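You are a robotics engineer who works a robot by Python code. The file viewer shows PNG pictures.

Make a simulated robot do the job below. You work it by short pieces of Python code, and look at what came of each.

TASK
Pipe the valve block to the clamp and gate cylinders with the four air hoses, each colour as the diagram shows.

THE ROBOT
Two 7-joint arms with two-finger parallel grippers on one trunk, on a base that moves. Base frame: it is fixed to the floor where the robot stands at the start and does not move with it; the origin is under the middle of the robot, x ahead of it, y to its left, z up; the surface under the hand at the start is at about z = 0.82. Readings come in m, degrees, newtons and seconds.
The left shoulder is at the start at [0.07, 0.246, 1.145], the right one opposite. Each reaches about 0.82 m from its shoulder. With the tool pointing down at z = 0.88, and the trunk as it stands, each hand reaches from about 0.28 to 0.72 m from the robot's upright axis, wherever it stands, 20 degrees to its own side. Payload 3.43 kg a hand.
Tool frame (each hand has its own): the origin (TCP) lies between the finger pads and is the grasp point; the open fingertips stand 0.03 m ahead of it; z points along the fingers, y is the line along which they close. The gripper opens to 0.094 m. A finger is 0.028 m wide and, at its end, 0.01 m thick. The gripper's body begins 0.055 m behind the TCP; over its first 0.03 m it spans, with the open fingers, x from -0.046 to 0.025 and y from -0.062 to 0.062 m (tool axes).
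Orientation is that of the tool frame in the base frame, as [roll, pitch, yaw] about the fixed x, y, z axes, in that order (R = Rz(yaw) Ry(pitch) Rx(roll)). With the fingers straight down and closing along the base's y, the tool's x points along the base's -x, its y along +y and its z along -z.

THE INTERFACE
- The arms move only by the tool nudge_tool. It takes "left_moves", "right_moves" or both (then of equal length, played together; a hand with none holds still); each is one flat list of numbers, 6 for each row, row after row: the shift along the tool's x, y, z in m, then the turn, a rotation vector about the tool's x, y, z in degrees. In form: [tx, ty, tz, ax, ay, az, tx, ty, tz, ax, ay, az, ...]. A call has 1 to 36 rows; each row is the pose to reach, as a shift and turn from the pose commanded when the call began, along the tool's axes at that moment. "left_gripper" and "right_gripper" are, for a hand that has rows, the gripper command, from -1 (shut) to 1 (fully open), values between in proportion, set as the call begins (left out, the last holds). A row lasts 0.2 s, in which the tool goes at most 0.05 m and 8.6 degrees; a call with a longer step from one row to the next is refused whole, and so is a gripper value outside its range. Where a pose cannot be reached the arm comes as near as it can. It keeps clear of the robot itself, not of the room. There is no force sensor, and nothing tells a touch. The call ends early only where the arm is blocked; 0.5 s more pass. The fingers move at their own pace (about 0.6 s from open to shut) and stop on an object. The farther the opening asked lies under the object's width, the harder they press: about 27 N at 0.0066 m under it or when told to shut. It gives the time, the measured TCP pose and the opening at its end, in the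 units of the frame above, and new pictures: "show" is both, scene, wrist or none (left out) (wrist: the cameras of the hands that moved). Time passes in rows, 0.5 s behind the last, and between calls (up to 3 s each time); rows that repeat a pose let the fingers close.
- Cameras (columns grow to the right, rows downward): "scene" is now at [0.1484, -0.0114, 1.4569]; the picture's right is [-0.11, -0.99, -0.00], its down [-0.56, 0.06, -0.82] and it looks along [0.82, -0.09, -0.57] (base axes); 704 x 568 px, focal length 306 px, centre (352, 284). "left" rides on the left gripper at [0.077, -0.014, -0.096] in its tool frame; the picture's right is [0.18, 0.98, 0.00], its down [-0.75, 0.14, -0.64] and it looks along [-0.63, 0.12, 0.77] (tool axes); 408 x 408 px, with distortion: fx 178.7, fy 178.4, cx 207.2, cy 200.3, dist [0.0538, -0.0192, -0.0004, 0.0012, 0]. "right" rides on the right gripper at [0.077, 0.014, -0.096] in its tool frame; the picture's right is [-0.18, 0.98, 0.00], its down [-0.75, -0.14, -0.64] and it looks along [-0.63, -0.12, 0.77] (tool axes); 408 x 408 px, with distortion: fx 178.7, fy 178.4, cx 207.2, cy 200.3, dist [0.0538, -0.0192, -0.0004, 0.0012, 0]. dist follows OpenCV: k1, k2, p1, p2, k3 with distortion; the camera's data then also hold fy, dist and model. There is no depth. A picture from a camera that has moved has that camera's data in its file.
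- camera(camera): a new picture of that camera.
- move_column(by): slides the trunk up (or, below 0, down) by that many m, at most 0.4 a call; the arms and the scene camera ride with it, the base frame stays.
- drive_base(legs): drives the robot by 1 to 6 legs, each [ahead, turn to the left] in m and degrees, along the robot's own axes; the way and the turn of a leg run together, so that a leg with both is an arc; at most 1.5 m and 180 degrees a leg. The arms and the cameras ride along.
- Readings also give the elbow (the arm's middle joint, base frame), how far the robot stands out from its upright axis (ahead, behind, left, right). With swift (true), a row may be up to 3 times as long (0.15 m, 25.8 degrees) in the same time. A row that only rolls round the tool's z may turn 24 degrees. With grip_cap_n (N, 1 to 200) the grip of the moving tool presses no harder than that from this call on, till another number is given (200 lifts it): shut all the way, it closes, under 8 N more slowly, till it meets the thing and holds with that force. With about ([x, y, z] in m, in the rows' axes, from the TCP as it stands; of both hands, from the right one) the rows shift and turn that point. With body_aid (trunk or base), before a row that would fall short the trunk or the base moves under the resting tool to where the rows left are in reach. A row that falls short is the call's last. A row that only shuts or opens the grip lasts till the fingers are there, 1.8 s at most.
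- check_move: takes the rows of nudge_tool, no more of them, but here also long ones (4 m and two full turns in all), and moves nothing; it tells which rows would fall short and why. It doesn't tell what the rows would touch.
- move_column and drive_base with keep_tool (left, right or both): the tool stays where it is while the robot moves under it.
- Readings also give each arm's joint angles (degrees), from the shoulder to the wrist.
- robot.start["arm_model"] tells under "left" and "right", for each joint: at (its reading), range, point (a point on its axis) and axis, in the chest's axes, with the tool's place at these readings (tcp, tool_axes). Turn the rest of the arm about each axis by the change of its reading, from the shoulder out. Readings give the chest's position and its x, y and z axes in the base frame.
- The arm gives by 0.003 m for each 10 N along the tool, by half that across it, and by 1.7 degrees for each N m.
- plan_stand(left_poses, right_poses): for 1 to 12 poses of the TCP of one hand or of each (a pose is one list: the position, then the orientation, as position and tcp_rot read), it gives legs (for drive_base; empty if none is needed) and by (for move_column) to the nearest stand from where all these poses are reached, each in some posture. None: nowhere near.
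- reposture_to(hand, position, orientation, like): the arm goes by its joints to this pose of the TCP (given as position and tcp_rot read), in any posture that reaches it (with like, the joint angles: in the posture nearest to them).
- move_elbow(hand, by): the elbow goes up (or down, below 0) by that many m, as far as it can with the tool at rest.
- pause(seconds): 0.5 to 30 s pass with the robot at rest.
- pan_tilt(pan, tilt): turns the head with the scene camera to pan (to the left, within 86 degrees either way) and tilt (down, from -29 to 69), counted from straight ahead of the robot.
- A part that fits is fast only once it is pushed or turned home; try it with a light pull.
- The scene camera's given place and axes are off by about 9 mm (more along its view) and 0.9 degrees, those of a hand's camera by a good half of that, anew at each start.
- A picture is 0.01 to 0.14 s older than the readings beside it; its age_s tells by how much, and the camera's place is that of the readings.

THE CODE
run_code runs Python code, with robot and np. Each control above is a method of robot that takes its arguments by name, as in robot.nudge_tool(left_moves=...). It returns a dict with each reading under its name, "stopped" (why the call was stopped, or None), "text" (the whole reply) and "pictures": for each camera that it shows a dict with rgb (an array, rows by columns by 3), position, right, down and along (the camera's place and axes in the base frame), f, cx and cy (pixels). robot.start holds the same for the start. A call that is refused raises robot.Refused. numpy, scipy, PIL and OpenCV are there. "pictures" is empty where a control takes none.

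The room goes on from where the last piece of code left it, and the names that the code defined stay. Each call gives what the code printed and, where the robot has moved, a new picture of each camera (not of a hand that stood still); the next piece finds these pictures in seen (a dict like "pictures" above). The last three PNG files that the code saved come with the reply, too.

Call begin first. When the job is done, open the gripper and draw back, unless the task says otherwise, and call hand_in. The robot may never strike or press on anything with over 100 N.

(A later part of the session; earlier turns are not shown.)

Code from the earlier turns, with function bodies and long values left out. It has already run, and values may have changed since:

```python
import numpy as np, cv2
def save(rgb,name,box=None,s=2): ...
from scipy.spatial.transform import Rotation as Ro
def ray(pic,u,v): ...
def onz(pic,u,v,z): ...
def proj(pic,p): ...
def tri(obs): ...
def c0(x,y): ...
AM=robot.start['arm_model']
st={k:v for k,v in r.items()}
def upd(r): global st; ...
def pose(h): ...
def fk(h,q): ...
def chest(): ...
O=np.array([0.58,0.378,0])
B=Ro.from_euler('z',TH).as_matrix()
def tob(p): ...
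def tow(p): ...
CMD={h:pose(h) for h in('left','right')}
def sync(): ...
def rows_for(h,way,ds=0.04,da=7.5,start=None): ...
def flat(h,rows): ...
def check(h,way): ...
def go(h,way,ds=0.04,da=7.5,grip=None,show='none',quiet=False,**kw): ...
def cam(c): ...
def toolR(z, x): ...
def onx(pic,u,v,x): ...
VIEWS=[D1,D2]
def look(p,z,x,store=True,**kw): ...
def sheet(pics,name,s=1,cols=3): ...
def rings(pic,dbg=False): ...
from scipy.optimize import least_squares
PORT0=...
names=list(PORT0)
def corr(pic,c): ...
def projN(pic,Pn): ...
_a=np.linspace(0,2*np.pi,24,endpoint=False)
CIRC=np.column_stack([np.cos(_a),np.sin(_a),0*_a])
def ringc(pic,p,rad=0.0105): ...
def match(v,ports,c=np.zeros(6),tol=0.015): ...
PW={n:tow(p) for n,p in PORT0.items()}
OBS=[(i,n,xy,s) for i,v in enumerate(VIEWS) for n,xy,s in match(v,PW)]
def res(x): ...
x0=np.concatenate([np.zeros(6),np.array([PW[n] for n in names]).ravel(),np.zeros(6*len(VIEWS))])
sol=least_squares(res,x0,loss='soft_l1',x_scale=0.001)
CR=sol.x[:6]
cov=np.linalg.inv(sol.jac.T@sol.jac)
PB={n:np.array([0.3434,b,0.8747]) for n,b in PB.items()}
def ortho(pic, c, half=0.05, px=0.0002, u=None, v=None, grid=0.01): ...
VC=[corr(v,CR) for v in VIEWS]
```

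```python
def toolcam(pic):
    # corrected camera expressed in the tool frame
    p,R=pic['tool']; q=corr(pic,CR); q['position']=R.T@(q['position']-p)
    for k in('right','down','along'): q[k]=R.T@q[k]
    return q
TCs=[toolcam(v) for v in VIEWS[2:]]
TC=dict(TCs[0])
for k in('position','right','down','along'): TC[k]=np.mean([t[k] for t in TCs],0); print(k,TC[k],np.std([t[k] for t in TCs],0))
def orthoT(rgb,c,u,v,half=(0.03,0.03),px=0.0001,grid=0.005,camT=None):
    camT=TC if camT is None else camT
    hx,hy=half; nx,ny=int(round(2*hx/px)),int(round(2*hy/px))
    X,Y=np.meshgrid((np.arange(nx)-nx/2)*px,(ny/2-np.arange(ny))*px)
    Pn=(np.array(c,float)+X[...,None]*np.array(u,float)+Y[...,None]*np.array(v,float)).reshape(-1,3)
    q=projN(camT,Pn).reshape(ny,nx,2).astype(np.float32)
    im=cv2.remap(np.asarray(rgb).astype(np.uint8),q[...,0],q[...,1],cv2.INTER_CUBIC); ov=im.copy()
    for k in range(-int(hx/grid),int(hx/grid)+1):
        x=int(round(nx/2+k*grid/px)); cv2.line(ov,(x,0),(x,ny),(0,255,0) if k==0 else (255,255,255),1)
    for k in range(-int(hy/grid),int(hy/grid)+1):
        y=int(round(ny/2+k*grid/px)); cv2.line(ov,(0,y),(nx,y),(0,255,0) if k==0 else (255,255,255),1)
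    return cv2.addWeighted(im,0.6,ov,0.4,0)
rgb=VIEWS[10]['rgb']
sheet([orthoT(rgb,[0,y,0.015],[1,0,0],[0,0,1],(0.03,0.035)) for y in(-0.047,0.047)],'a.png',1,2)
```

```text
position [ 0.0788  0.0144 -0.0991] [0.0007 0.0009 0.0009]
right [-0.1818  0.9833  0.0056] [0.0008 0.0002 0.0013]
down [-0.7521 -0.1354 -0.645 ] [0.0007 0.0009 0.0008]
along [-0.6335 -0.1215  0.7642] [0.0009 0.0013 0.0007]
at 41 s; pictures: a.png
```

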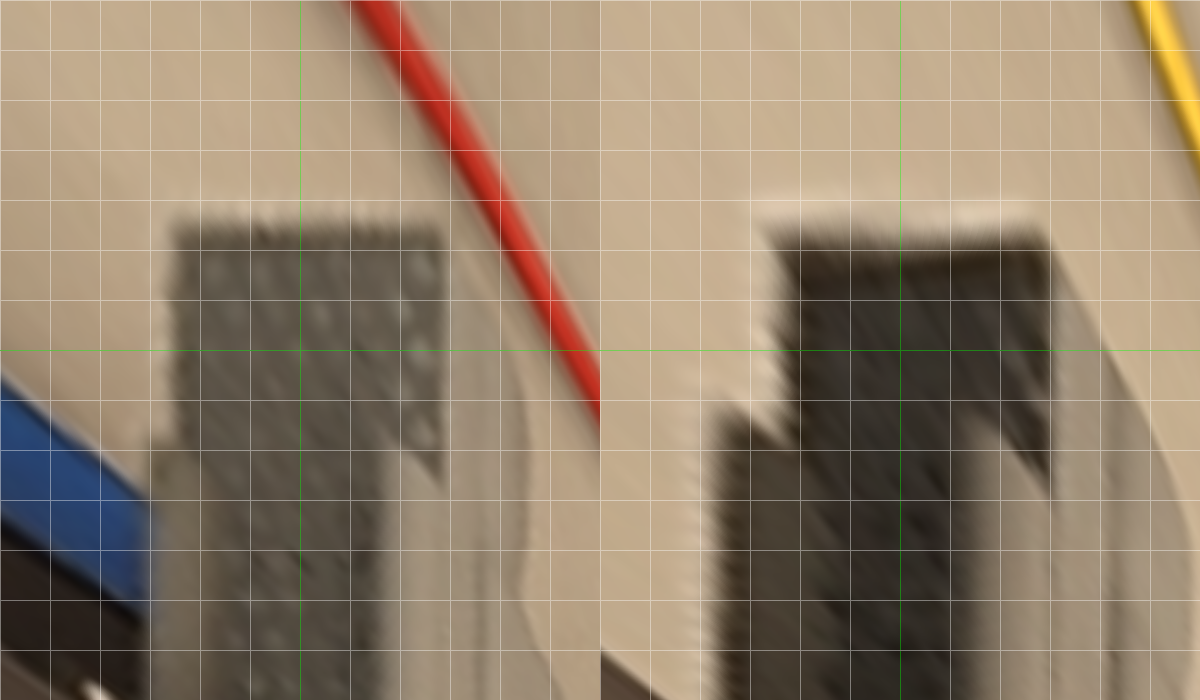

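```python
go('right',[(tow([0.25,-0.76,1.2]),toolR([0.3,0,-1],[1,-0.5,0])),(tow([0.0,-0.85,1.22]),toolR([0,0,-1],[0,-1,0]))])
S3=cam('scene'); print(st['chest position'])
print('black plug',tob(onz(S3,*proj(S3,tow([0.15,-0.025,0.828])),0.828)))
sheet([ortho(S3,[0.15,-0.025,0.828],(0.06,0.08),px=0.0003)],'a.png',1,1)
p,R=pose('left'); print(B.T@R)
for xm in([0,1,0],[0,-1,0]):
    w=[(tow([-0.1,-0.08,1.2]),toolR([0.2,0,-1],xm)),(tow([0.0,-0.02,1.05]),toolR([0.643,0,-0.766],[1,0,0])),(tow([0.13,-0.025,0.853]),toolR([0.643,0,-0.766],[1,0,0]))]
    print(xm,check('left',w))
```

```text
right at bench [ 0.001  -0.8485  1.2216] err [1.  1.5 1.6] 0.36 w 0.0938 q [94.0, 108.2, 122.5, 131.1, 5.3, -160.1, 30.6] elbow [-0.2118 -1.0539  1.2464]
[0.0009, 0.0006, 1.2351]
black plug [ 0.15  -0.025  0.828]
[[-0.9323 -0.3616  0.0016]
 [-0.3616  0.9323  0.0006]
 [-0.0017 -0.     -1.    ]]
[0, 1, 0] every row is in reach
[0, -1, 0] every row is in reach
at 44 s; pictures: scene, right, a.png
```

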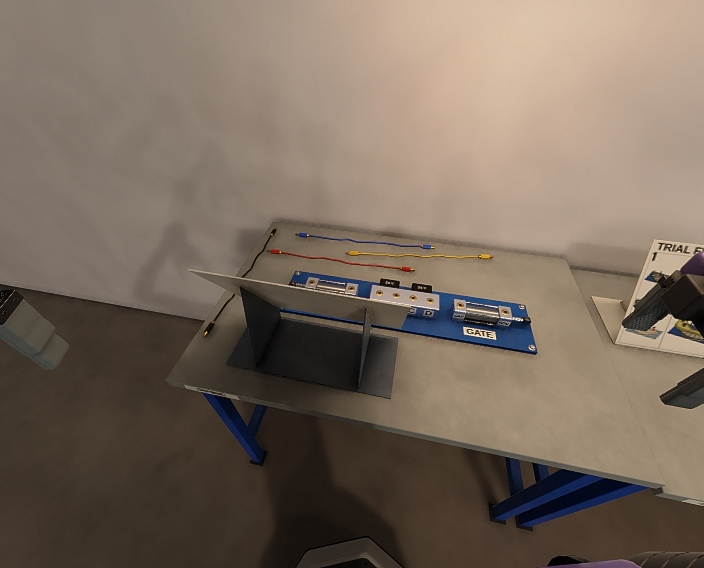

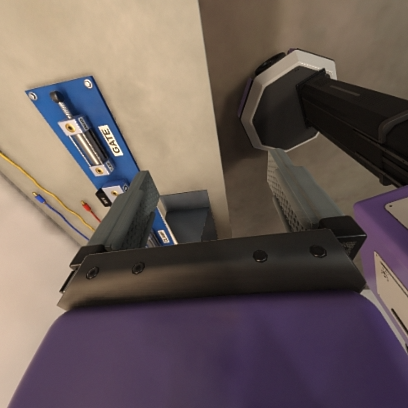

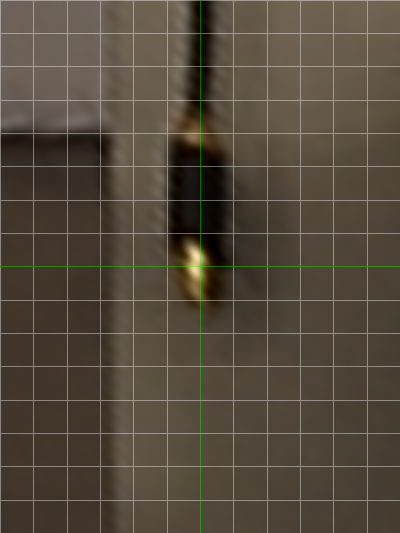

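```python
RK=toolR([0.643,0,-0.766],[1,0,0])
r=go('left',[(tow([-0.1,-0.05,1.2]),toolR([0.2,0,-1],[0,1,0])),(tow([0.0,-0.01,1.05]),RK)],grip=0.0)
r=go('left',[(tow([0.12,-0.02,0.93]),RK)],show='wrist')
Lk=r['pictures']['left']
sheet([ortho(Lk,[0.17,-0.025,0.8275],(0.06,0.06),px=0.0002)],'a.png',1,1)
```

```text
left at bench [-0.002  -0.0103  1.0498] err [-2.  -0.3 -0.2] 0.35 w 0.0472 q [107.1, 79.7, 64.8, 105.3, -80.1, -48.0, -162.3] elbow [-0.4554 -0.0195  1.2447]
left at bench [ 0.1196 -0.0202  0.93  ] err [-0.4 -0.2  0. ] 0.28 w 0.0472 q [88.7, 49.9, 65.5, 73.7, -77.5, -29.3, -170.1] elbow [-0.3093 -0.0436  1.2112]
at 53 s; pictures: scene, left, a.png
```

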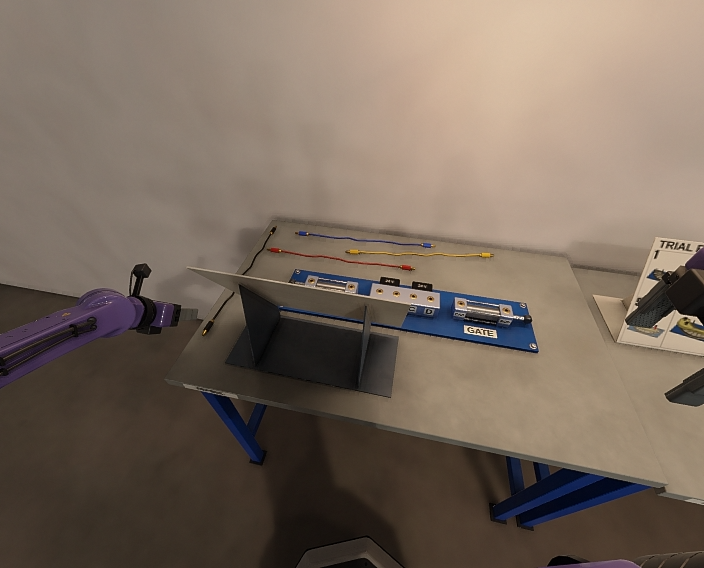

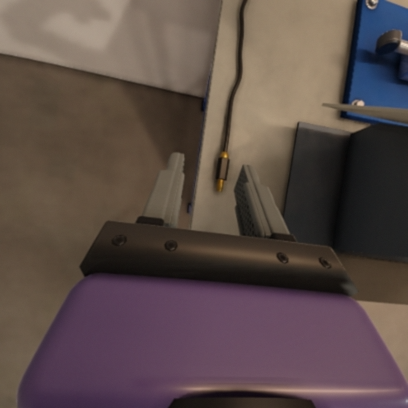

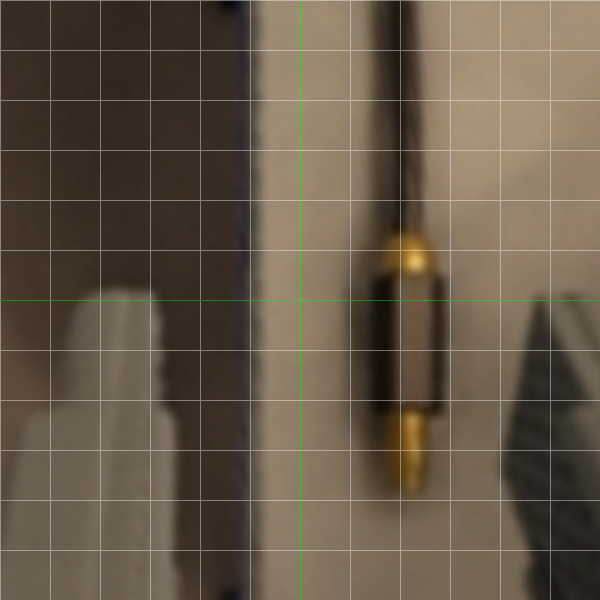

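```python
w=[(tow([0.151,-0.043,0.90]),RK),(tow([0.151,-0.043,0.866]),RK)]
print(check('left',w+[(tow([0.151,-0.043,0.85]),RK)]))
r=go('left',w,ds=0.02,show='wrist')
Lk=r['pictures']['left']
sheet([ortho(Lk,[0.161,-0.043,0.8275],(0.06,0.06),px=0.0002)],'a.png',1,1)
```

```text
left hand would fall short: row 3 (row 3: joint 7 at its end (1 is at the shoulder); short by 0.006 m and 0.0 degrees; another posture of the arm reaches the last pose; with body_aid the robot looks for a place from which the rows are in reach)
left at bench [ 0.1507 -0.043   0.8644] err [-0.3  0.  -1.6] 0.28 w 0.0472 q [74.8, 40.0, 76.2, 60.4, -81.8, -27.6, -172.7] elbow [-0.2715 -0.071   1.1566]
at 55 s; pictures: scene, left, a.png
```

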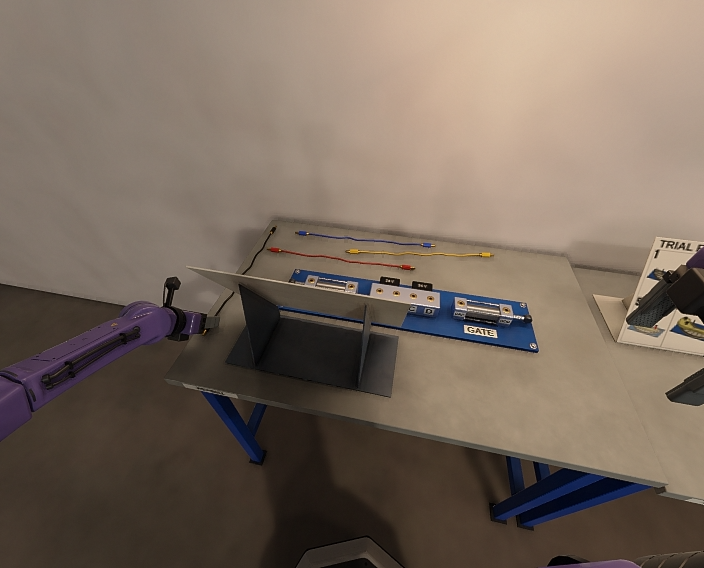

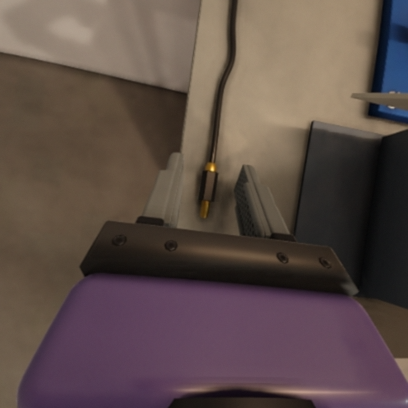

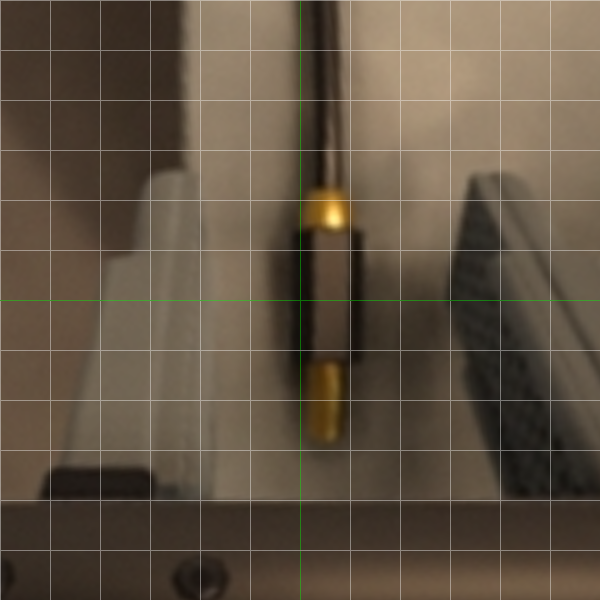

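```python
r=upd(robot.move_elbow(hand='left',by=0.035)); print(st['left_joint angles'],tob(st['left_elbow']),tob(pose('left')[0]))
w=[(tow([0.151,-0.043,0.854]),RK)]
t=check('left',w); print(t)
if 'every row' in t:
    r=go('left',w,ds=0.004)
    r=go('left',[CMD['left']]*4,grip=-1,show='wrist')
```

```text
[74.9, 40.0, 76.1, 60.4, -81.9, -27.5, -172.7] [-0.2715 -0.071   1.1566] [ 0.1507 -0.0427  0.8645]
every row is in reach
left at bench [ 0.1478 -0.0444  0.8564] err [-3.2 -1.4  2.4] 0.32 w 0.0472 q [66.0, 39.9, 90.4, 59.0, -90.0, -32.2, -172.2] elbow [-0.282  -0.0748  1.1277]
left at bench [ 0.1484 -0.0447  0.856 ] err [-2.6 -1.7  2. ] 0.32 w 0.0145 q [66.0, 39.7, 90.4, 58.8, -89.9, -32.2, -172.3] elbow [-0.2806 -0.0756  1.1328]
at 58 s; pictures: scene, left
```

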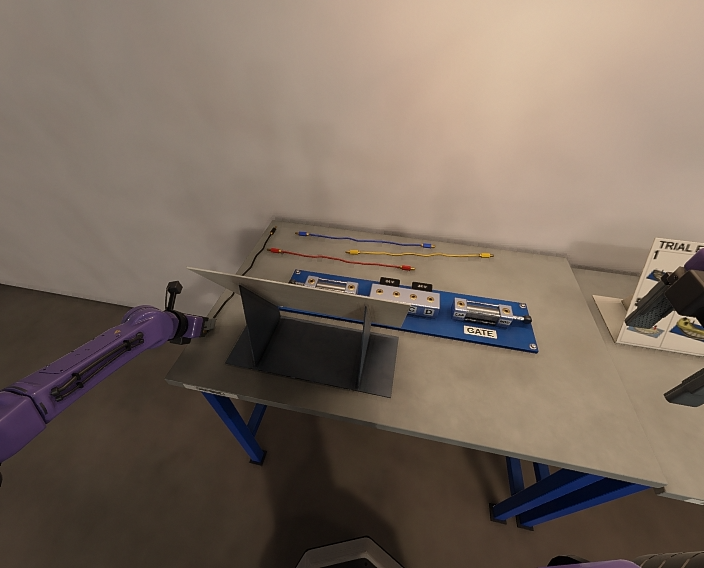

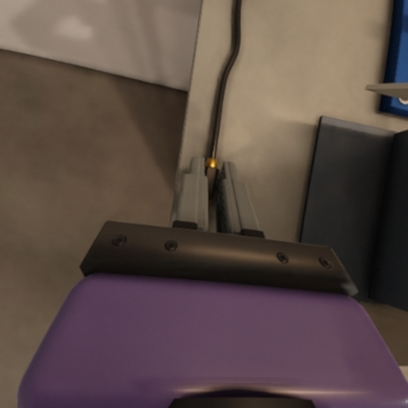

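```python
r=go('left',[(tow([0.151,-0.043,0.88]),RK)],ds=0.01)
r=go('left',[(tow([0.165,-0.035,0.98]),RK)],ds=0.02,show='both')
save(r['pictures']['scene']['rgb'],'a.png',(100,200,340,400),4)
```

```text
left at bench [ 0.1497 -0.0434  0.8825] err [-1.3 -0.4  2.5] 0.32 w 0.0145 q [69.1, 42.3, 89.2, 63.3, -90.5, -34.8, -168.3] elbow [-0.2865 -0.0636  1.1442]
left at bench [ 0.1633 -0.0355  0.9827] err [-1.7 -0.5  2.7] 0.42 w 0.0145 q [78.4, 45.2, 91.1, 67.9, -84.7, -47.1, -164.5] elbow [-0.2881 -0.0561  1.1859]
at 61 s; pictures: scene, left, a.png
```

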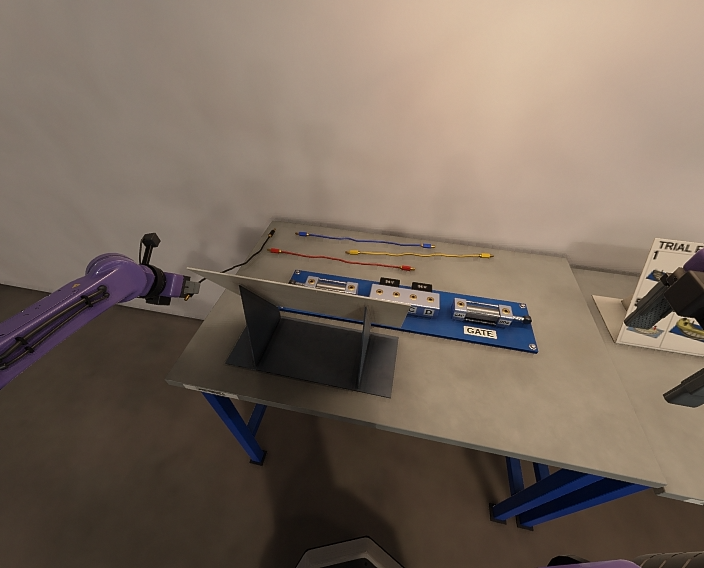

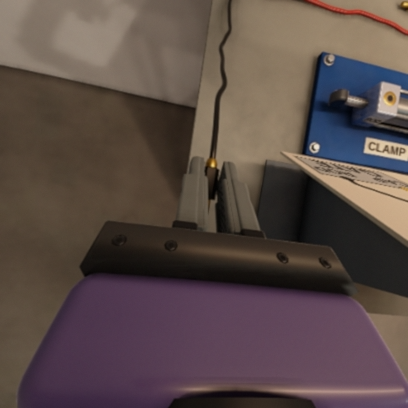

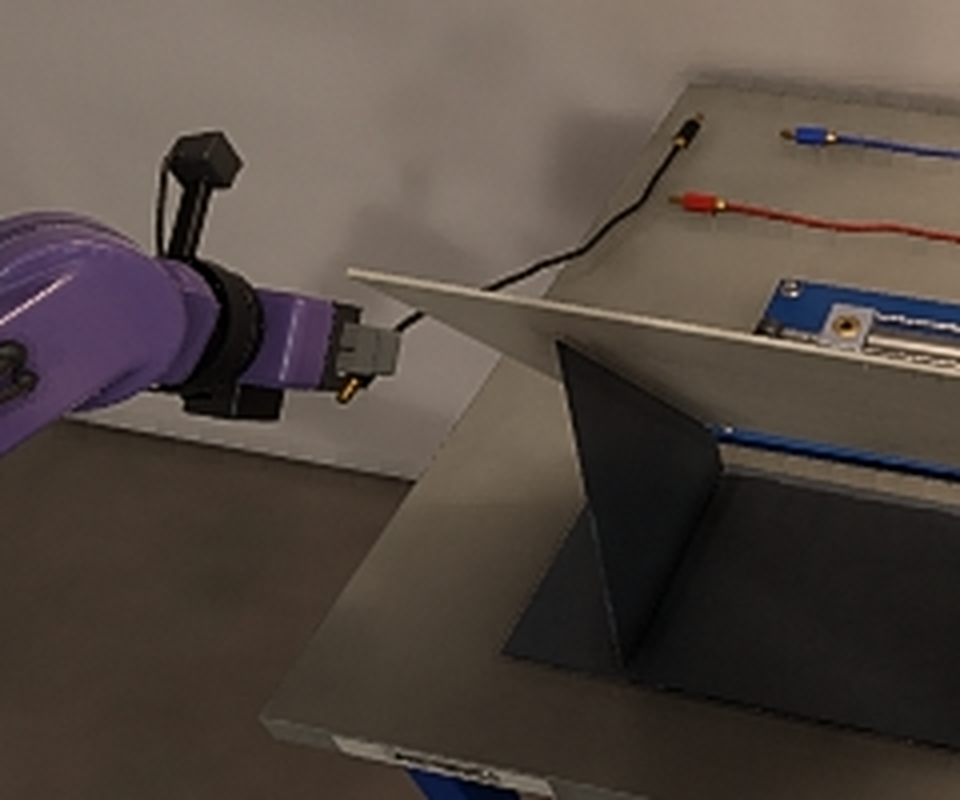

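```python
sync()
w=[(tow([0.17,-0.03,1.15]),RK),(tow([0.13,-0.035,1.30]),toolR([0.55,0,-0.83],[1,0,0]))]
print(check('left',w))
r=go('left',w,ds=0.02,show='both')
save(r['pictures']['scene']['rgb'],'a.png',(60,100,340,400),3)
```

```text
every row is in reach
left at bench [ 0.1287 -0.0355  1.2991] err [-1.3 -0.5 -0.9] 0.37 w 0.0145 q [110.4, 40.0, 96.6, 57.9, -56.2, -97.5, -152.1] elbow [-0.2751 -0.0748  1.3129]
at 66 s; pictures: scene, left, a.png
```

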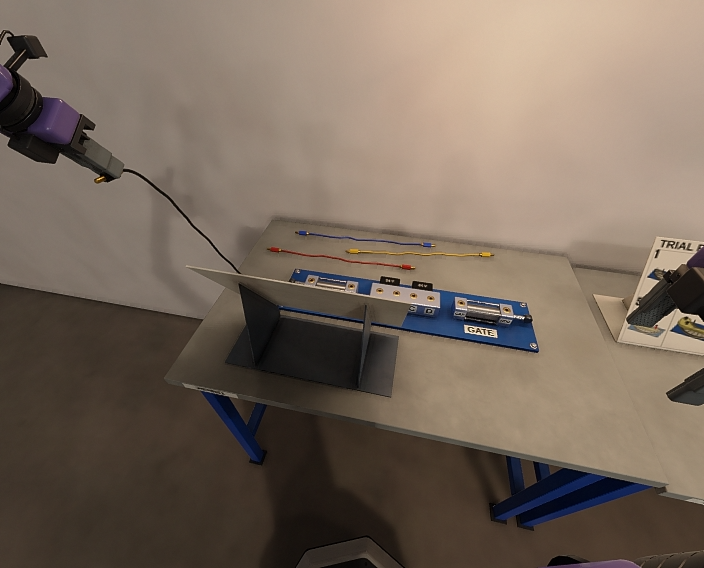

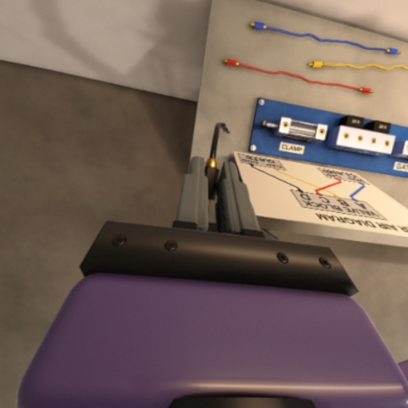

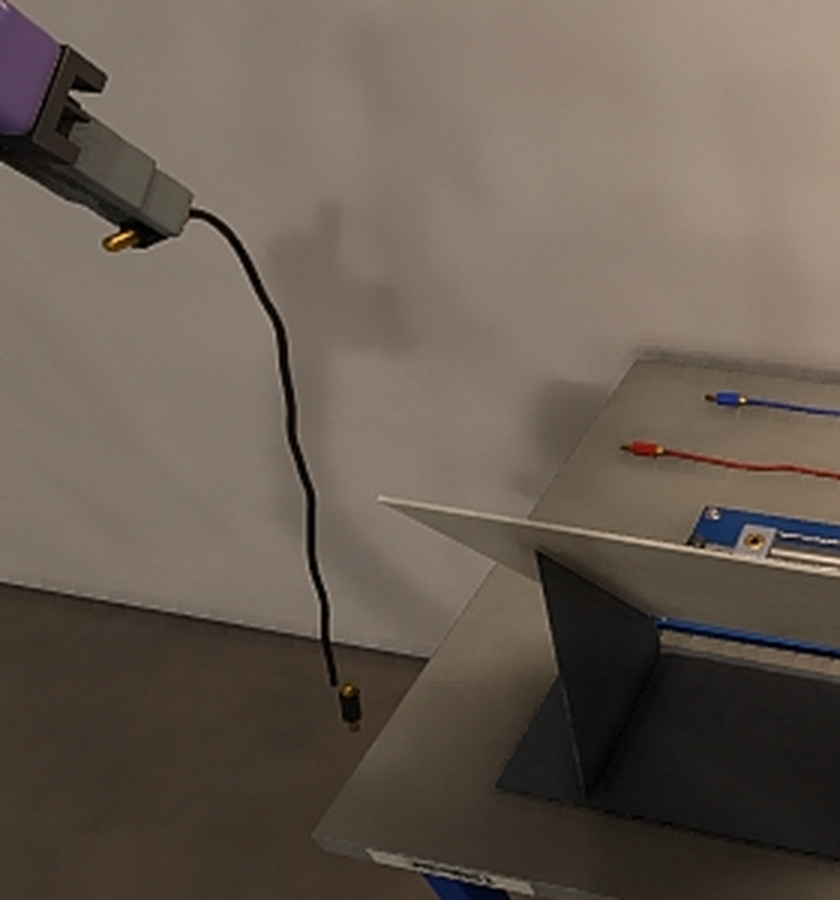

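```python
upd(robot.pause(seconds=10))
ims=[cam('scene')['rgb'][100:420,60:340] for i in range(4)]
sheet(ims,'a.png',1.3,4)
```

```text
at 80 s; pictures: scene, a.png
```

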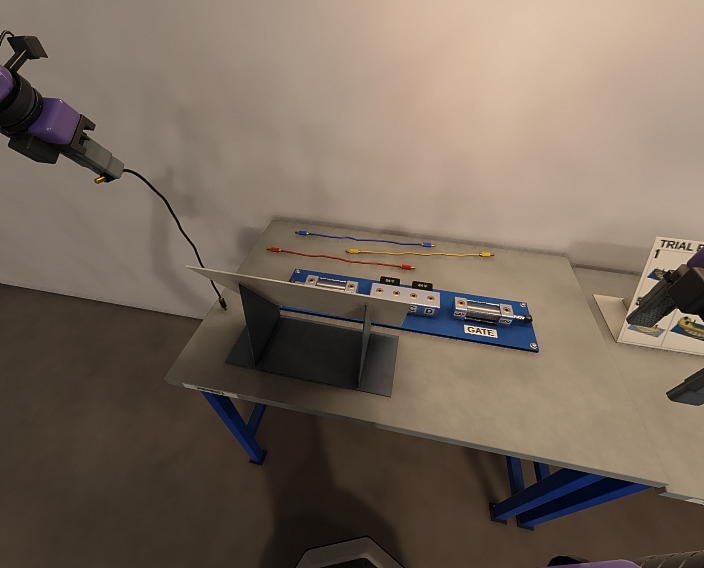

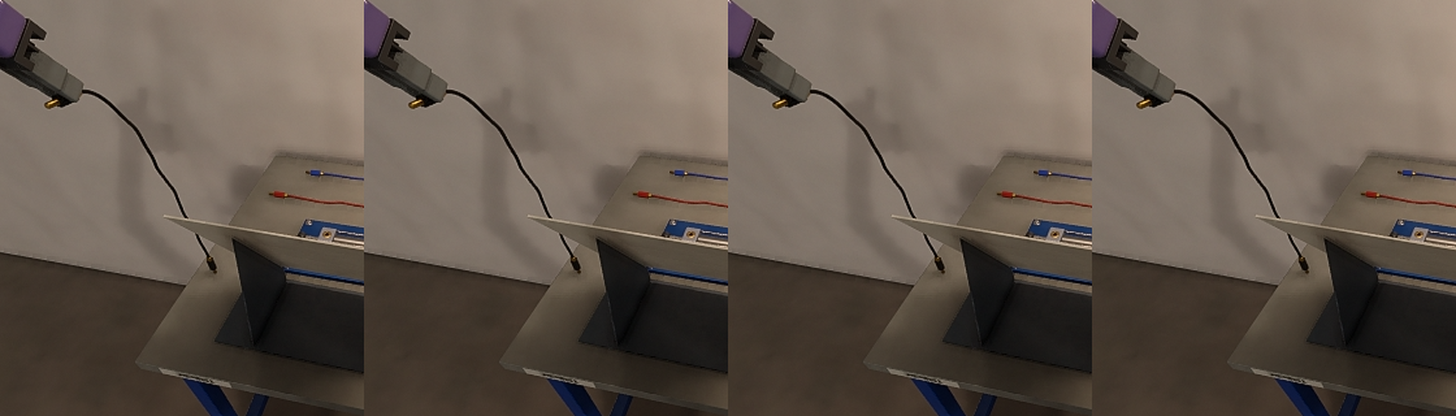

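```python
RC=Ro.from_euler('z',21.3,degrees=True).as_matrix()@toolR([0.55,0,-0.83],[1,0,0])
w=[(tow([0.09,-0.035,1.39]),toolR([0.55,0,-0.83],[1,0,0])),(tow([-0.12,-0.06,1.40]),toolR([0.55,0,-0.83],[1,0,0])),(np.array([0.38,0.24,1.40]),RC)]
t=check('left',w); print(t)
if 'every row' in t:
    r=go('left',w,ds=0.012,da=3)
    r=upd(robot.drive_base(legs=[[-0.15,0]])); print(r['text']); sync()
```

```text
every row is in reach
left at bench [-0.1382 -0.2008  1.3976] err [-2.   0.4 -2.4] 0.29 w 0.0145 q [148.4, 62.4, 89.9, 115.2, -21.7, -132.0, -76.6] elbow [-0.4381 -0.0506  1.3615]
t: 91.6
left_position: [0.229, 0.2407, 1.3986]
left_tcp_rot: [-179.7, -33.6, -0.3]
left_gripper_width: 0.0145
left_joint angles: [148.3, 62.5, 89.9, 115.3, -21.8, -132.0, -76.7]
left_elbow: [0.0036, 0.4891, 1.367]
right_position: [0.1227, -0.4125, 1.2217]
right_tcp_rot: [180.0, 0.1, -111.4]
right_gripper_width: 0.0938
right_joint angles: [90.7, 107.8, 126.6, 130.1, 8.3, -162.0, 32.5]
right_elbow: [-0.146, -0.5307, 1.2454]
trunk travel left (down, up): [-0.808, 0.032]
robot x, y, heading: [-0.1486, -0.0002, 0.1]
stands out: [0.409, 0.272, 0.556, 0.6]
chest position: [-0.1494, 0.0005, 1.2288]
chest axes: [[1.0, 0.0009, -0.001], [-0.0009, 1.0, 0.0], [0.001, 0.0, 1.0]]
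head pan, tilt: [-9.9, 45.0]
at 92 s; pictures: scene, right, left
```

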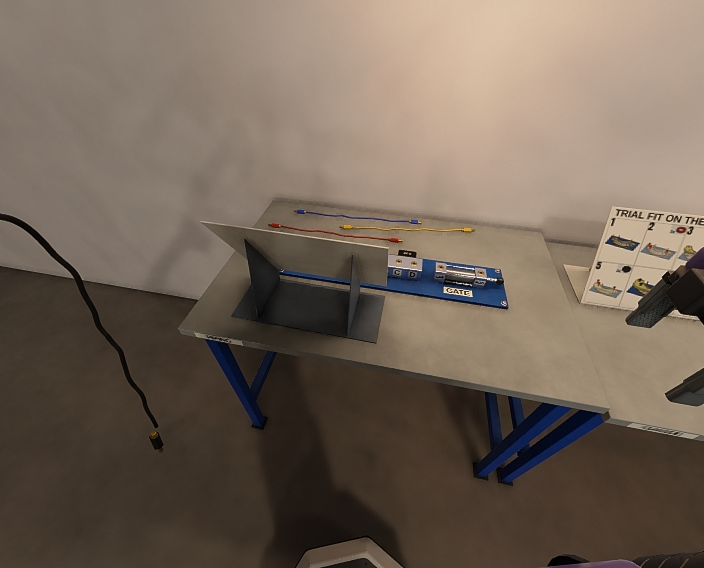

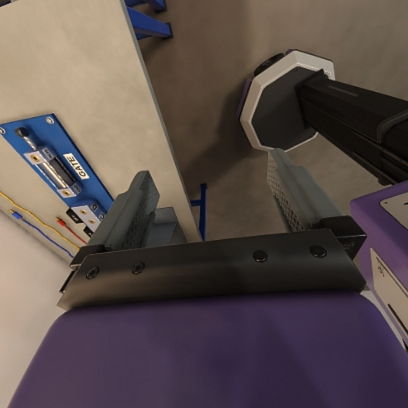

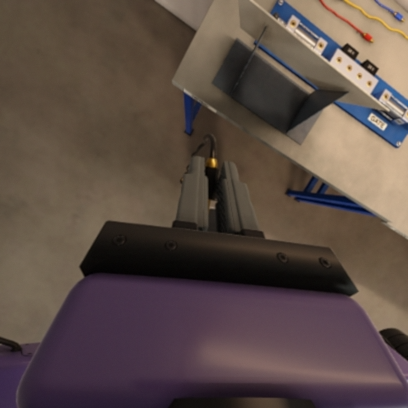

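```python
def where():
    x,y,h=st['robot x, y, heading']; p=tob([x,y,0]); return p[0],p[1],h+21.3
def legs_to(a,b,back=False):
    a0,b0,h0=where(); d=np.hypot(a-a0,b-b0); h=np.degrees(np.arctan2(b-b0,a-a0))
    if back: h+=180; d=-d
    return (h-h0+180)%360-180,d
t,d=legs_to(-0.28,-0.82); print(t,d)
r=upd(robot.drive_base(legs=[[0,float(t)]])); print(r['stopped'],where())
upd(robot.pause(seconds=6))
r=upd(robot.drive_base(legs=[[float(d),0]])); print(r['stopped'],where())
upd(robot.pause(seconds=6))
r=upd(robot.pan_tilt(pan=25,tilt=50)); sync(); print(r['text'])
```

```text
-59.22314313674218 0.33098641643611654
None (np.float64(-0.5433388953716076), np.float64(-0.6165868104138793), -38.3)
None (np.float64(-0.28291244768666324), np.float64(-0.8184774871332388), -38.0)
t: 117.6
left_position: [0.4183, -0.4822, 1.398]
left_tcp_rot: [-179.8, -33.6, -59.5]
left_gripper_width: 0.0145
left_joint angles: [148.3, 62.5, 89.8, 115.3, -21.9, -131.9, -76.8]
left_elbow: [0.5113, -0.1598, 1.3633]
right_position: [-0.1974, -0.7263, 1.22]
right_tcp_rot: [-179.9, 0.1, -170.5]
right_gripper_width: 0.0938
right_joint angles: [90.8, 107.8, 126.3, 130.2, 8.1, -161.8, 32.3]
right_elbow: [-0.4307, -0.5544, 1.2435]
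trunk travel left (down, up): [-0.808, 0.032]
robot x, y, heading: [0.0191, -0.2818, -59.3]
stands out: [0.407, 0.272, 0.556, 0.6]
chest position: [0.0174, -0.2813, 1.2287]
chest axes: [[0.5133, -0.8582, -0.0001], [0.8582, 0.5133, 0.0001], [0.0, -0.0001, 1.0]]
head pan, tilt: [24.9, 50.0]
at 118 s; pictures: scene, right, left
```

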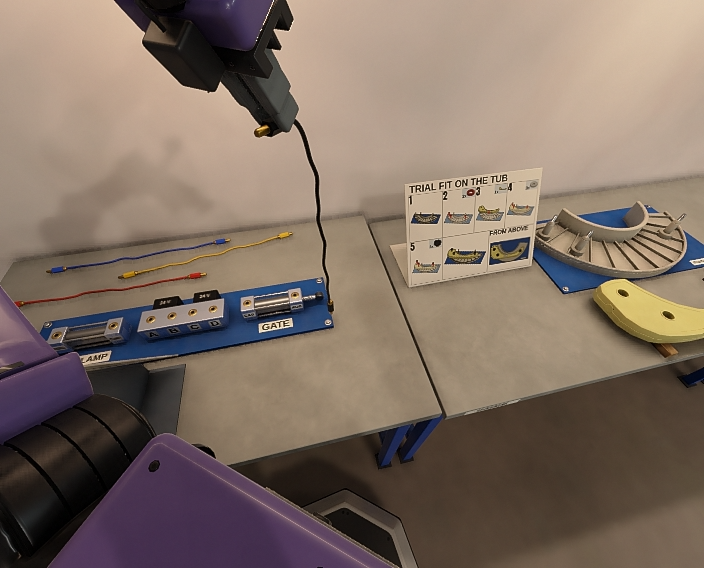

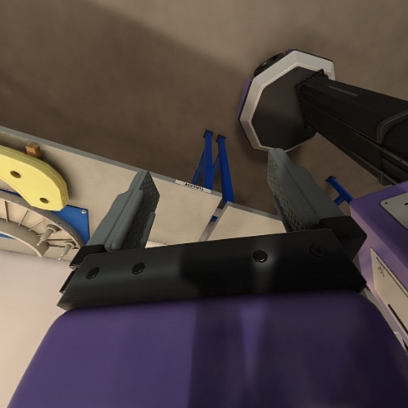

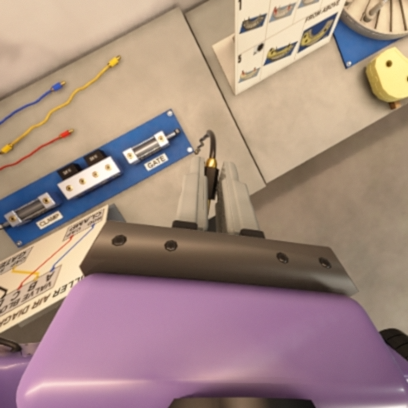

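```python
S4=seen['scene']
for n in('A','D','gR'): print(n,proj(S4,tow(PB[n])))
RK2=toolR([0.55,-0.1,-0.83],[1,-0.15,0])
RK3=toolR([0.643,-0.05,-0.766],[1,-0.08,0])
w=[(tow([0.43,-0.99,1.39]),RK2)]
w2=[(tow([0.43,-0.99,1.30]),RK2),(tow([0.33,-0.995,1.22]),RK2),(tow([0.2,-1.0,1.08]),RK3),(tow([0.10,-1.005,0.94]),RK3),(tow([0.06,-1.005,0.856]),RK3)]
t=check('left',w+w2); print(t)
if 'every row' in t:
    r=go('left',w,ds=0.012,da=2.5); upd(robot.pause(seconds=5))
```

```text
A [156.5796 324.1125]
D [217.4168 313.2695]
gR [297.6482 298.9698]
every row is in reach
left at bench [ 0.4309 -0.9895  1.3916] err [0.9 0.5 1.6] 0.09 w 0.0145 q [125.1, 24.6, 83.3, 44.6, -59.5, -115.7, -96.6] elbow [ 0.158  -0.7305  1.3869]
at 133 s; pictures: scene, left
```

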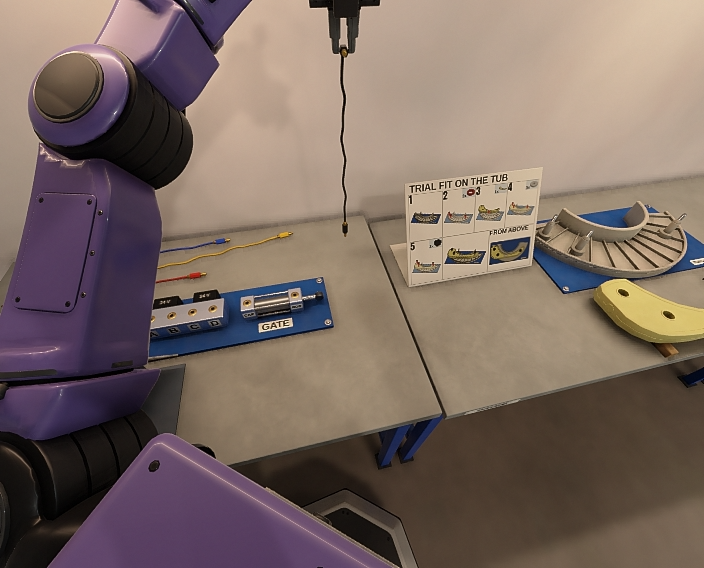

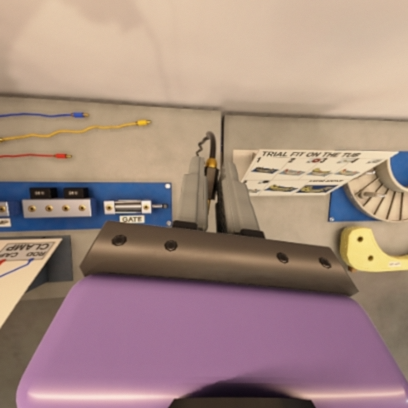

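```python
w2=[(tow([0.43,-0.99,1.29]),RK2),(tow([0.34,-0.995,1.21]),RK2),(tow([0.21,-1.0,1.07]),RK3),(tow([0.11,-1.005,0.94]),RK3)]
r=go('left',w2,ds=0.015,da=2.5)
```

```text
left at bench [ 0.1118 -1.0056  0.9389] err [ 1.8 -0.6 -1.1] 0.18 w 0.0145 q [100.2, 18.3, 56.4, 120.3, -89.5, -109.1, -2.6] elbow [ 0.1826 -0.7844  1.2599]
at 143 s; pictures: scene, left
```

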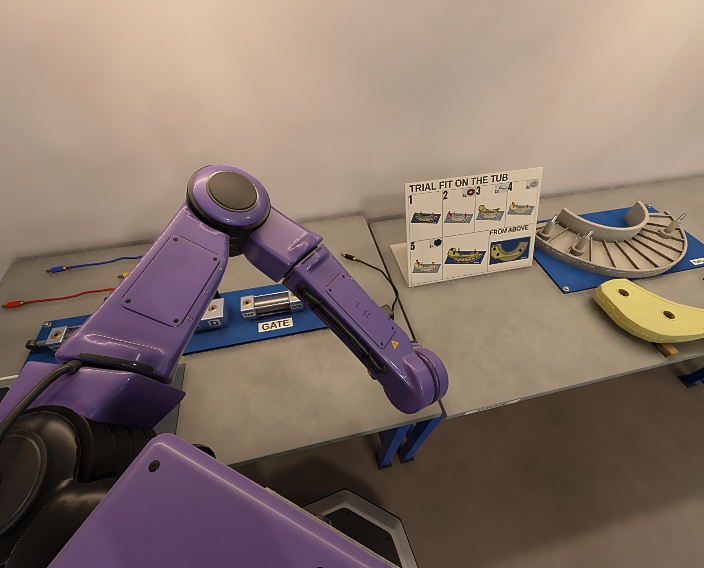

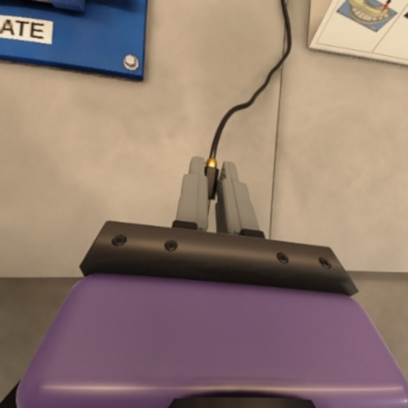

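```python
RK4=toolR([0.643,-0.15,-0.766],[1,-0.23,0])
r=go('left',[(tow([0.075,-0.96,0.89]),RK4),(tow([0.06,-0.95,0.866]),RK4)],ds=0.012,da=2.5)
r=go('left',[(tow([0.06,-0.95,0.857]),RK4)],ds=0.004)
r=go('left',[CMD['left']]*3,grip=-0.2)
r=go('left',[(tow([0.05,-0.95,0.93]),RK4)],ds=0.02,show='wrist')
save(r['pictures']['left']['rgb'],'a.png',None,2)
r=go('left',[(tow([0.05,-0.95,1.2]),toolR([0.3,-0.1,-0.9],[1,-0.4,0]))],ds=0.03)
```

```text
left at bench [ 0.0605 -0.9498  0.8654] err [ 0.5  0.2 -0.6] 0.13 w 0.0145 q [89.0, 15.5, 46.1, 125.5, -106.2, -111.3, 7.8] elbow [ 0.1802 -0.7966  1.2086]
left at bench [ 0.0616 -0.9499  0.8565] err [ 1.6  0.1 -0.5] 0.21 w 0.0145 q [88.1, 14.9, 45.4, 124.3, -107.2, -110.5, 7.7] elbow [ 0.1791 -0.7975  1.2026]
left at bench [ 0.0615 -0.9501  0.8563] err [ 1.5 -0.1 -0.7] 0.21 w 0.0376 q [88.1, 14.8, 45.4, 124.2, -107.2, -110.4, 7.7] elbow [ 0.1814 -0.8007  1.202 ]
left at bench [ 0.0514 -0.9497  0.929 ] err [ 1.4  0.3 -1. ] 0.23 w 0.0376 q [96.8, 16.9, 51.7, 133.6, -95.0, -116.2, 9.5] elbow [ 0.1832 -0.7922  1.2511]
left at bench [ 0.0503 -0.9508  1.2008] err [ 0.3 -0.8  0.8] 0.1 w 0.0376 q [126.7, 41.6, 87.8, 132.4, -34.5, -116.0, -36.2] elbow [ 0.1741 -0.6535  1.3717]
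at 151 s; pictures: scene, left, a.png
```

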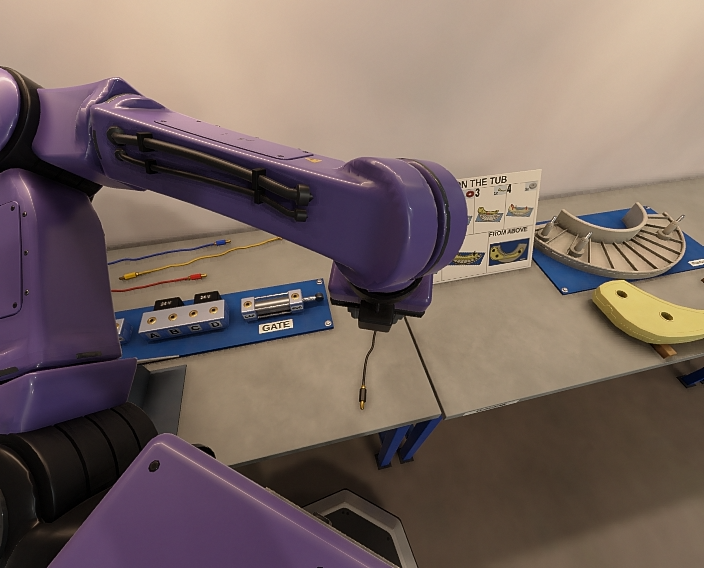

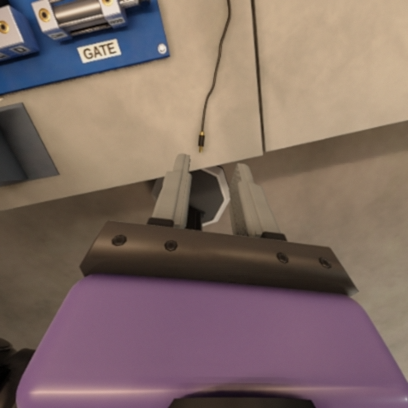

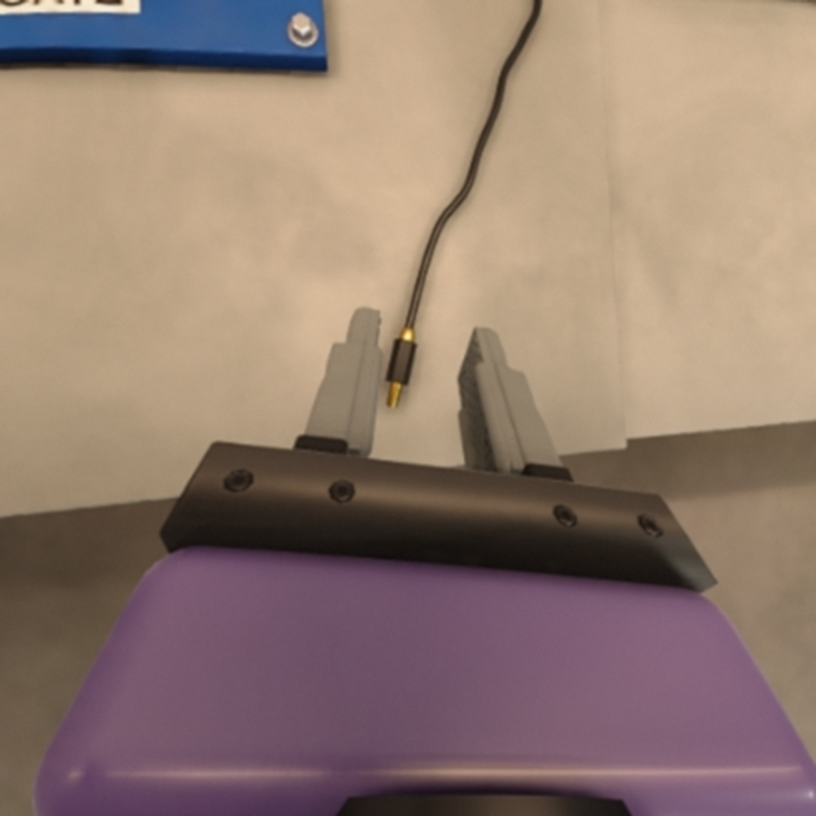

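```python
def rob2w(p):
    x,y,h=st['robot x, y, heading']; Rh=Ro.from_euler('z',h,degrees=True).as_matrix(); return Rh@np.array(p,float)+[x,y,0],Rh
pp,Rh=rob2w([0.32,0.25,1.30])
w=[(pp,Rh@np.array([[0,1,0],[1,0,0],[0,0,-1.]]).T@Ro.from_euler('z',45,degrees=True).as_matrix())]
t=check('left',w); print(t)
if 'every row' in t: go('left',w,grip=1)
def ik(h,p,R,q0,it=60):
    q=np.array(q0,float); lo,hi=np.array(AM[h]['range']).T
    for i in range(it):
        pc,Rc,pts,axs=fk(h,q); e=np.concatenate([p-pc,0.2*Ro.from_matrix(R@Rc.T).as_rotvec()])
        if np.linalg.norm(e)<2e-4: return q
        J=np.vstack([np.cross(axs,pc-pts).T,0.2*axs.T])
        dq=np.degrees(J.T@np.linalg.solve(J@J.T+1e-4*np.eye(6),e)); dq*=min(1,20/np.abs(dq).max())
        q=np.clip(q+dq,lo,hi)
    return None
LAM=np.radians(50)
def pickR(t,lam=LAM):
    t=np.array([t[0],t[1],0.]);t/=np.linalg.norm(t); return toolR(t*np.sin(lam)+np.array([0,0,-np.cos(lam)]),t*np.cos(lam)+np.array([0,0,np.sin(lam)]))
def insR(phi,lam=LAM):
    # wrist leans toward bench direction phi (deg; 0=back, 90=left, -90=right, 180=front)
    hh=np.array([np.cos(np.radians(phi)),np.sin(np.radians(phi)),0]); dn=np.array([0,0,-1.])
    return toolR(dn*np.sin(lam)-hh*np.cos(lam),dn*np.cos(lam)+hh*np.sin(lam))
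def tasks():
    T={}
    for n,p,t in[('redR',(0.516,-0.561),(0,-1)),('yelL',(0.565,-0.375),(0,1)),('yelR',(0.62,-0.85),(0,-1)),('bluR',(0.645,-0.635),(0,-1)),('blkF',(0.52,-1.02),(1,0.3)),('blkN',(0.065,-0.95),(-1,0.2))]:
        tt=np.array([*t,0.]);tt/=np.linalg.norm(tt); T[n]=(tow(np.array([*p,0.852])-0.02*tt),pickR(t))
    for n in('cR','B','D','gR'):
        for phi in(0,90,-90): T[n+str(phi)]=(tow(PB[n]+[0,0,0.04]),insR(phi))
    return T
rng=np.random.default_rng(0)
def evalstand(a,b,hd,z):
    c=tow([a,b,z]); C=Ro.from_euler('z',hd-21.3,degrees=True).as_matrix()
    for n,(p,R) in tasks().items():
        sols=[]
        for k in range(6):
            q0=np.array([60,50,20,80,0,-60,0])+rng.normal(size=7)*[30,25,30,10,70,10,80]
            q=ik('right',C.T@(p-c),C.T@R,q0,30)
            if q is not None: sols.append(q)
        lo,hi=np.array(AM['right']['range']).T
        if sols:
            q=max(sols,key=lambda q:min((q-lo).min(),(hi-q).min())); print(n,len(sols),q.round(0),tob(C@fk('right',q)[2][3]+c).round(2))
        else: print(n,'none')
evalstand(-0.12,-0.69,55,1.17)
```

```text
every row is in reach
left at bench [ 0.1237 -0.819   1.3005] err [ 0.5 -0.5  0.5] 0.41 w 0.0937 q [152.0, 66.4, 72.3, 120.9, 8.4, -143.5, -20.1] elbow [ 0.1347 -0.5132  1.3538]
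redR 6 [ 100.    9.   -6.   55.    2. -102.   -1.] [ 0.33 -0.57  1.19]
yelL 5 [ 98.  58.  42.  73.  11. -25.  93.] [ 0.41 -0.77  1.17]
yelR 5 [ 114.   67.   15.   71.  -61. -102.   -3.] [ 0.41 -0.82  1.19]
bluR none
blkF 4 [   2.    6.  -73.  105. -103. -108.  153.] [ 0.17 -0.81  0.88]
blkN 5 [ 19. 125.  55. 133. -32. -42.  10.] [ 0.29 -0.97  1.3 ]
cR0 5 [  85.   21.   74.   41.   -7. -108.  -77.] [ 0.35 -0.59  1.14]
cR90 none
cR-90 5 [ 120.   33.   32.  102. -105.  -14.   54.] [ 0.37 -0.67  1.27]
B0 4 [ 137.   48.    7.  104.    3.  -74. -110.] [ 0.39 -0.77  1.29]
B90 4 [123.  31.  28. 103.  91. 102. -24.] [ 0.36 -0.66  1.29]
B-90 4 [ 144.    5.  -25.  140.  127.  -55. -152.] [ 0.26 -0.64  1.39]
D0 3 [  64.   95.   96.  115.  -26. -101.  -81.] [ 0.36 -0.94  1.17]
D90 3 [ 134.   46.   17.  121.  -37. -101. -137.] [ 0.38 -0.75  1.29]
D-90 none
gR0 5 [  66.  127.   83.  120.  -27. -109. -105.] [ 0.25 -1.03  1.23]
gR90 3 [ 154.   23.  -35.  144.  -61.  -49. -170.] [ 0.3  -0.74  1.39]
gR-90 4 [ 170.   38.  -91.  132. -144.   64.  -15.] [ 0.31 -0.86  1.38]
at 152 s; pictures: scene, left
```

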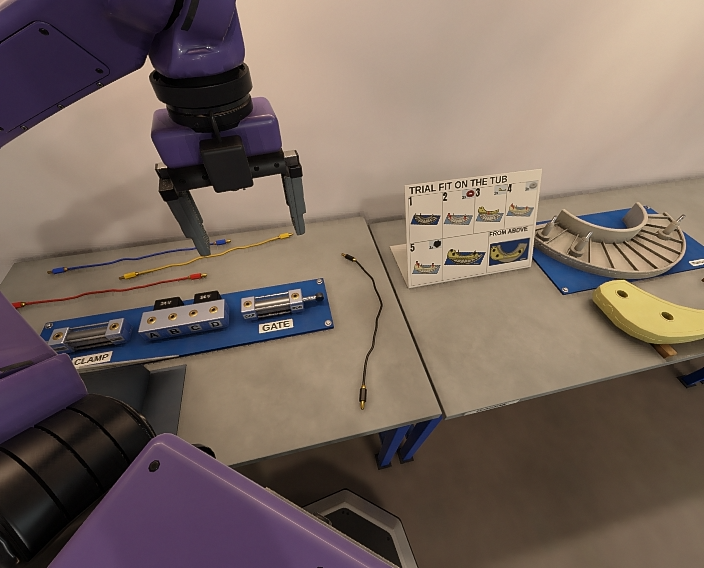

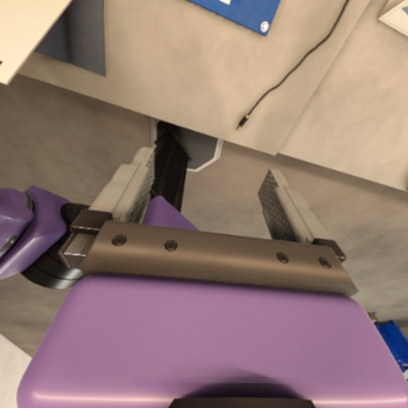

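```python
up=st['trunk travel left (down, up)'][1]; print(up)
if up>0.01: upd(robot.move_column(by=float(up-0.004)))
t,d=legs_to(-0.125,-0.69); print(t,d)
r=upd(robot.drive_base(legs=[[0,float(t)]])); print(r['stopped'],where())
t,d=legs_to(-0.125,-0.69)
r=upd(robot.drive_base(legs=[[float(d),0]])); print(r['stopped'],where())
r=upd(robot.pan_tilt(pan=-45,tilt=62)); sync(); print(r['text'])
```

```text
0.026
77.13178443139589 0.2035750619168878
None (np.float64(-0.2872204145657622), np.float64(-0.8184397860909939), 38.8)
None (np.float64(-0.12551001760203273), np.float64(-0.6952857869117832), 38.5)
t: 161.5
left_position: [0.4484, 0.1147, 1.3232]
left_tcp_rot: [179.9, -0.3, 61.9]
left_gripper_width: 0.0937
left_joint angles: [150.1, 66.6, 74.3, 121.0, 9.0, -144.7, -18.6]
left_elbow: [0.2067, 0.3022, 1.375]
right_position: [0.5959, -0.5336, 1.2434]
right_tcp_rot: [-179.9, 0.1, -94.1]
right_gripper_width: 0.0938
right_joint angles: [92.3, 108.1, 124.2, 130.8, 6.1, -160.4, 30.9]
right_elbow: [0.3746, -0.7261, 1.2678]
trunk travel left (down, up): [-0.835, 0.005]
robot x, y, heading: [0.2105, -0.2242, 17.2]
stands out: [0.39, 0.272, 0.571, 0.599]
chest position: [0.2152, -0.2208, 1.2537]
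chest axes: [[0.9551, 0.2964, 0.0], [-0.2964, 0.9551, 0.0], [0.0, 0.0, 1.0]]
head pan, tilt: [-45.0, 62.1]
at 161 s; pictures: scene, right, left
```

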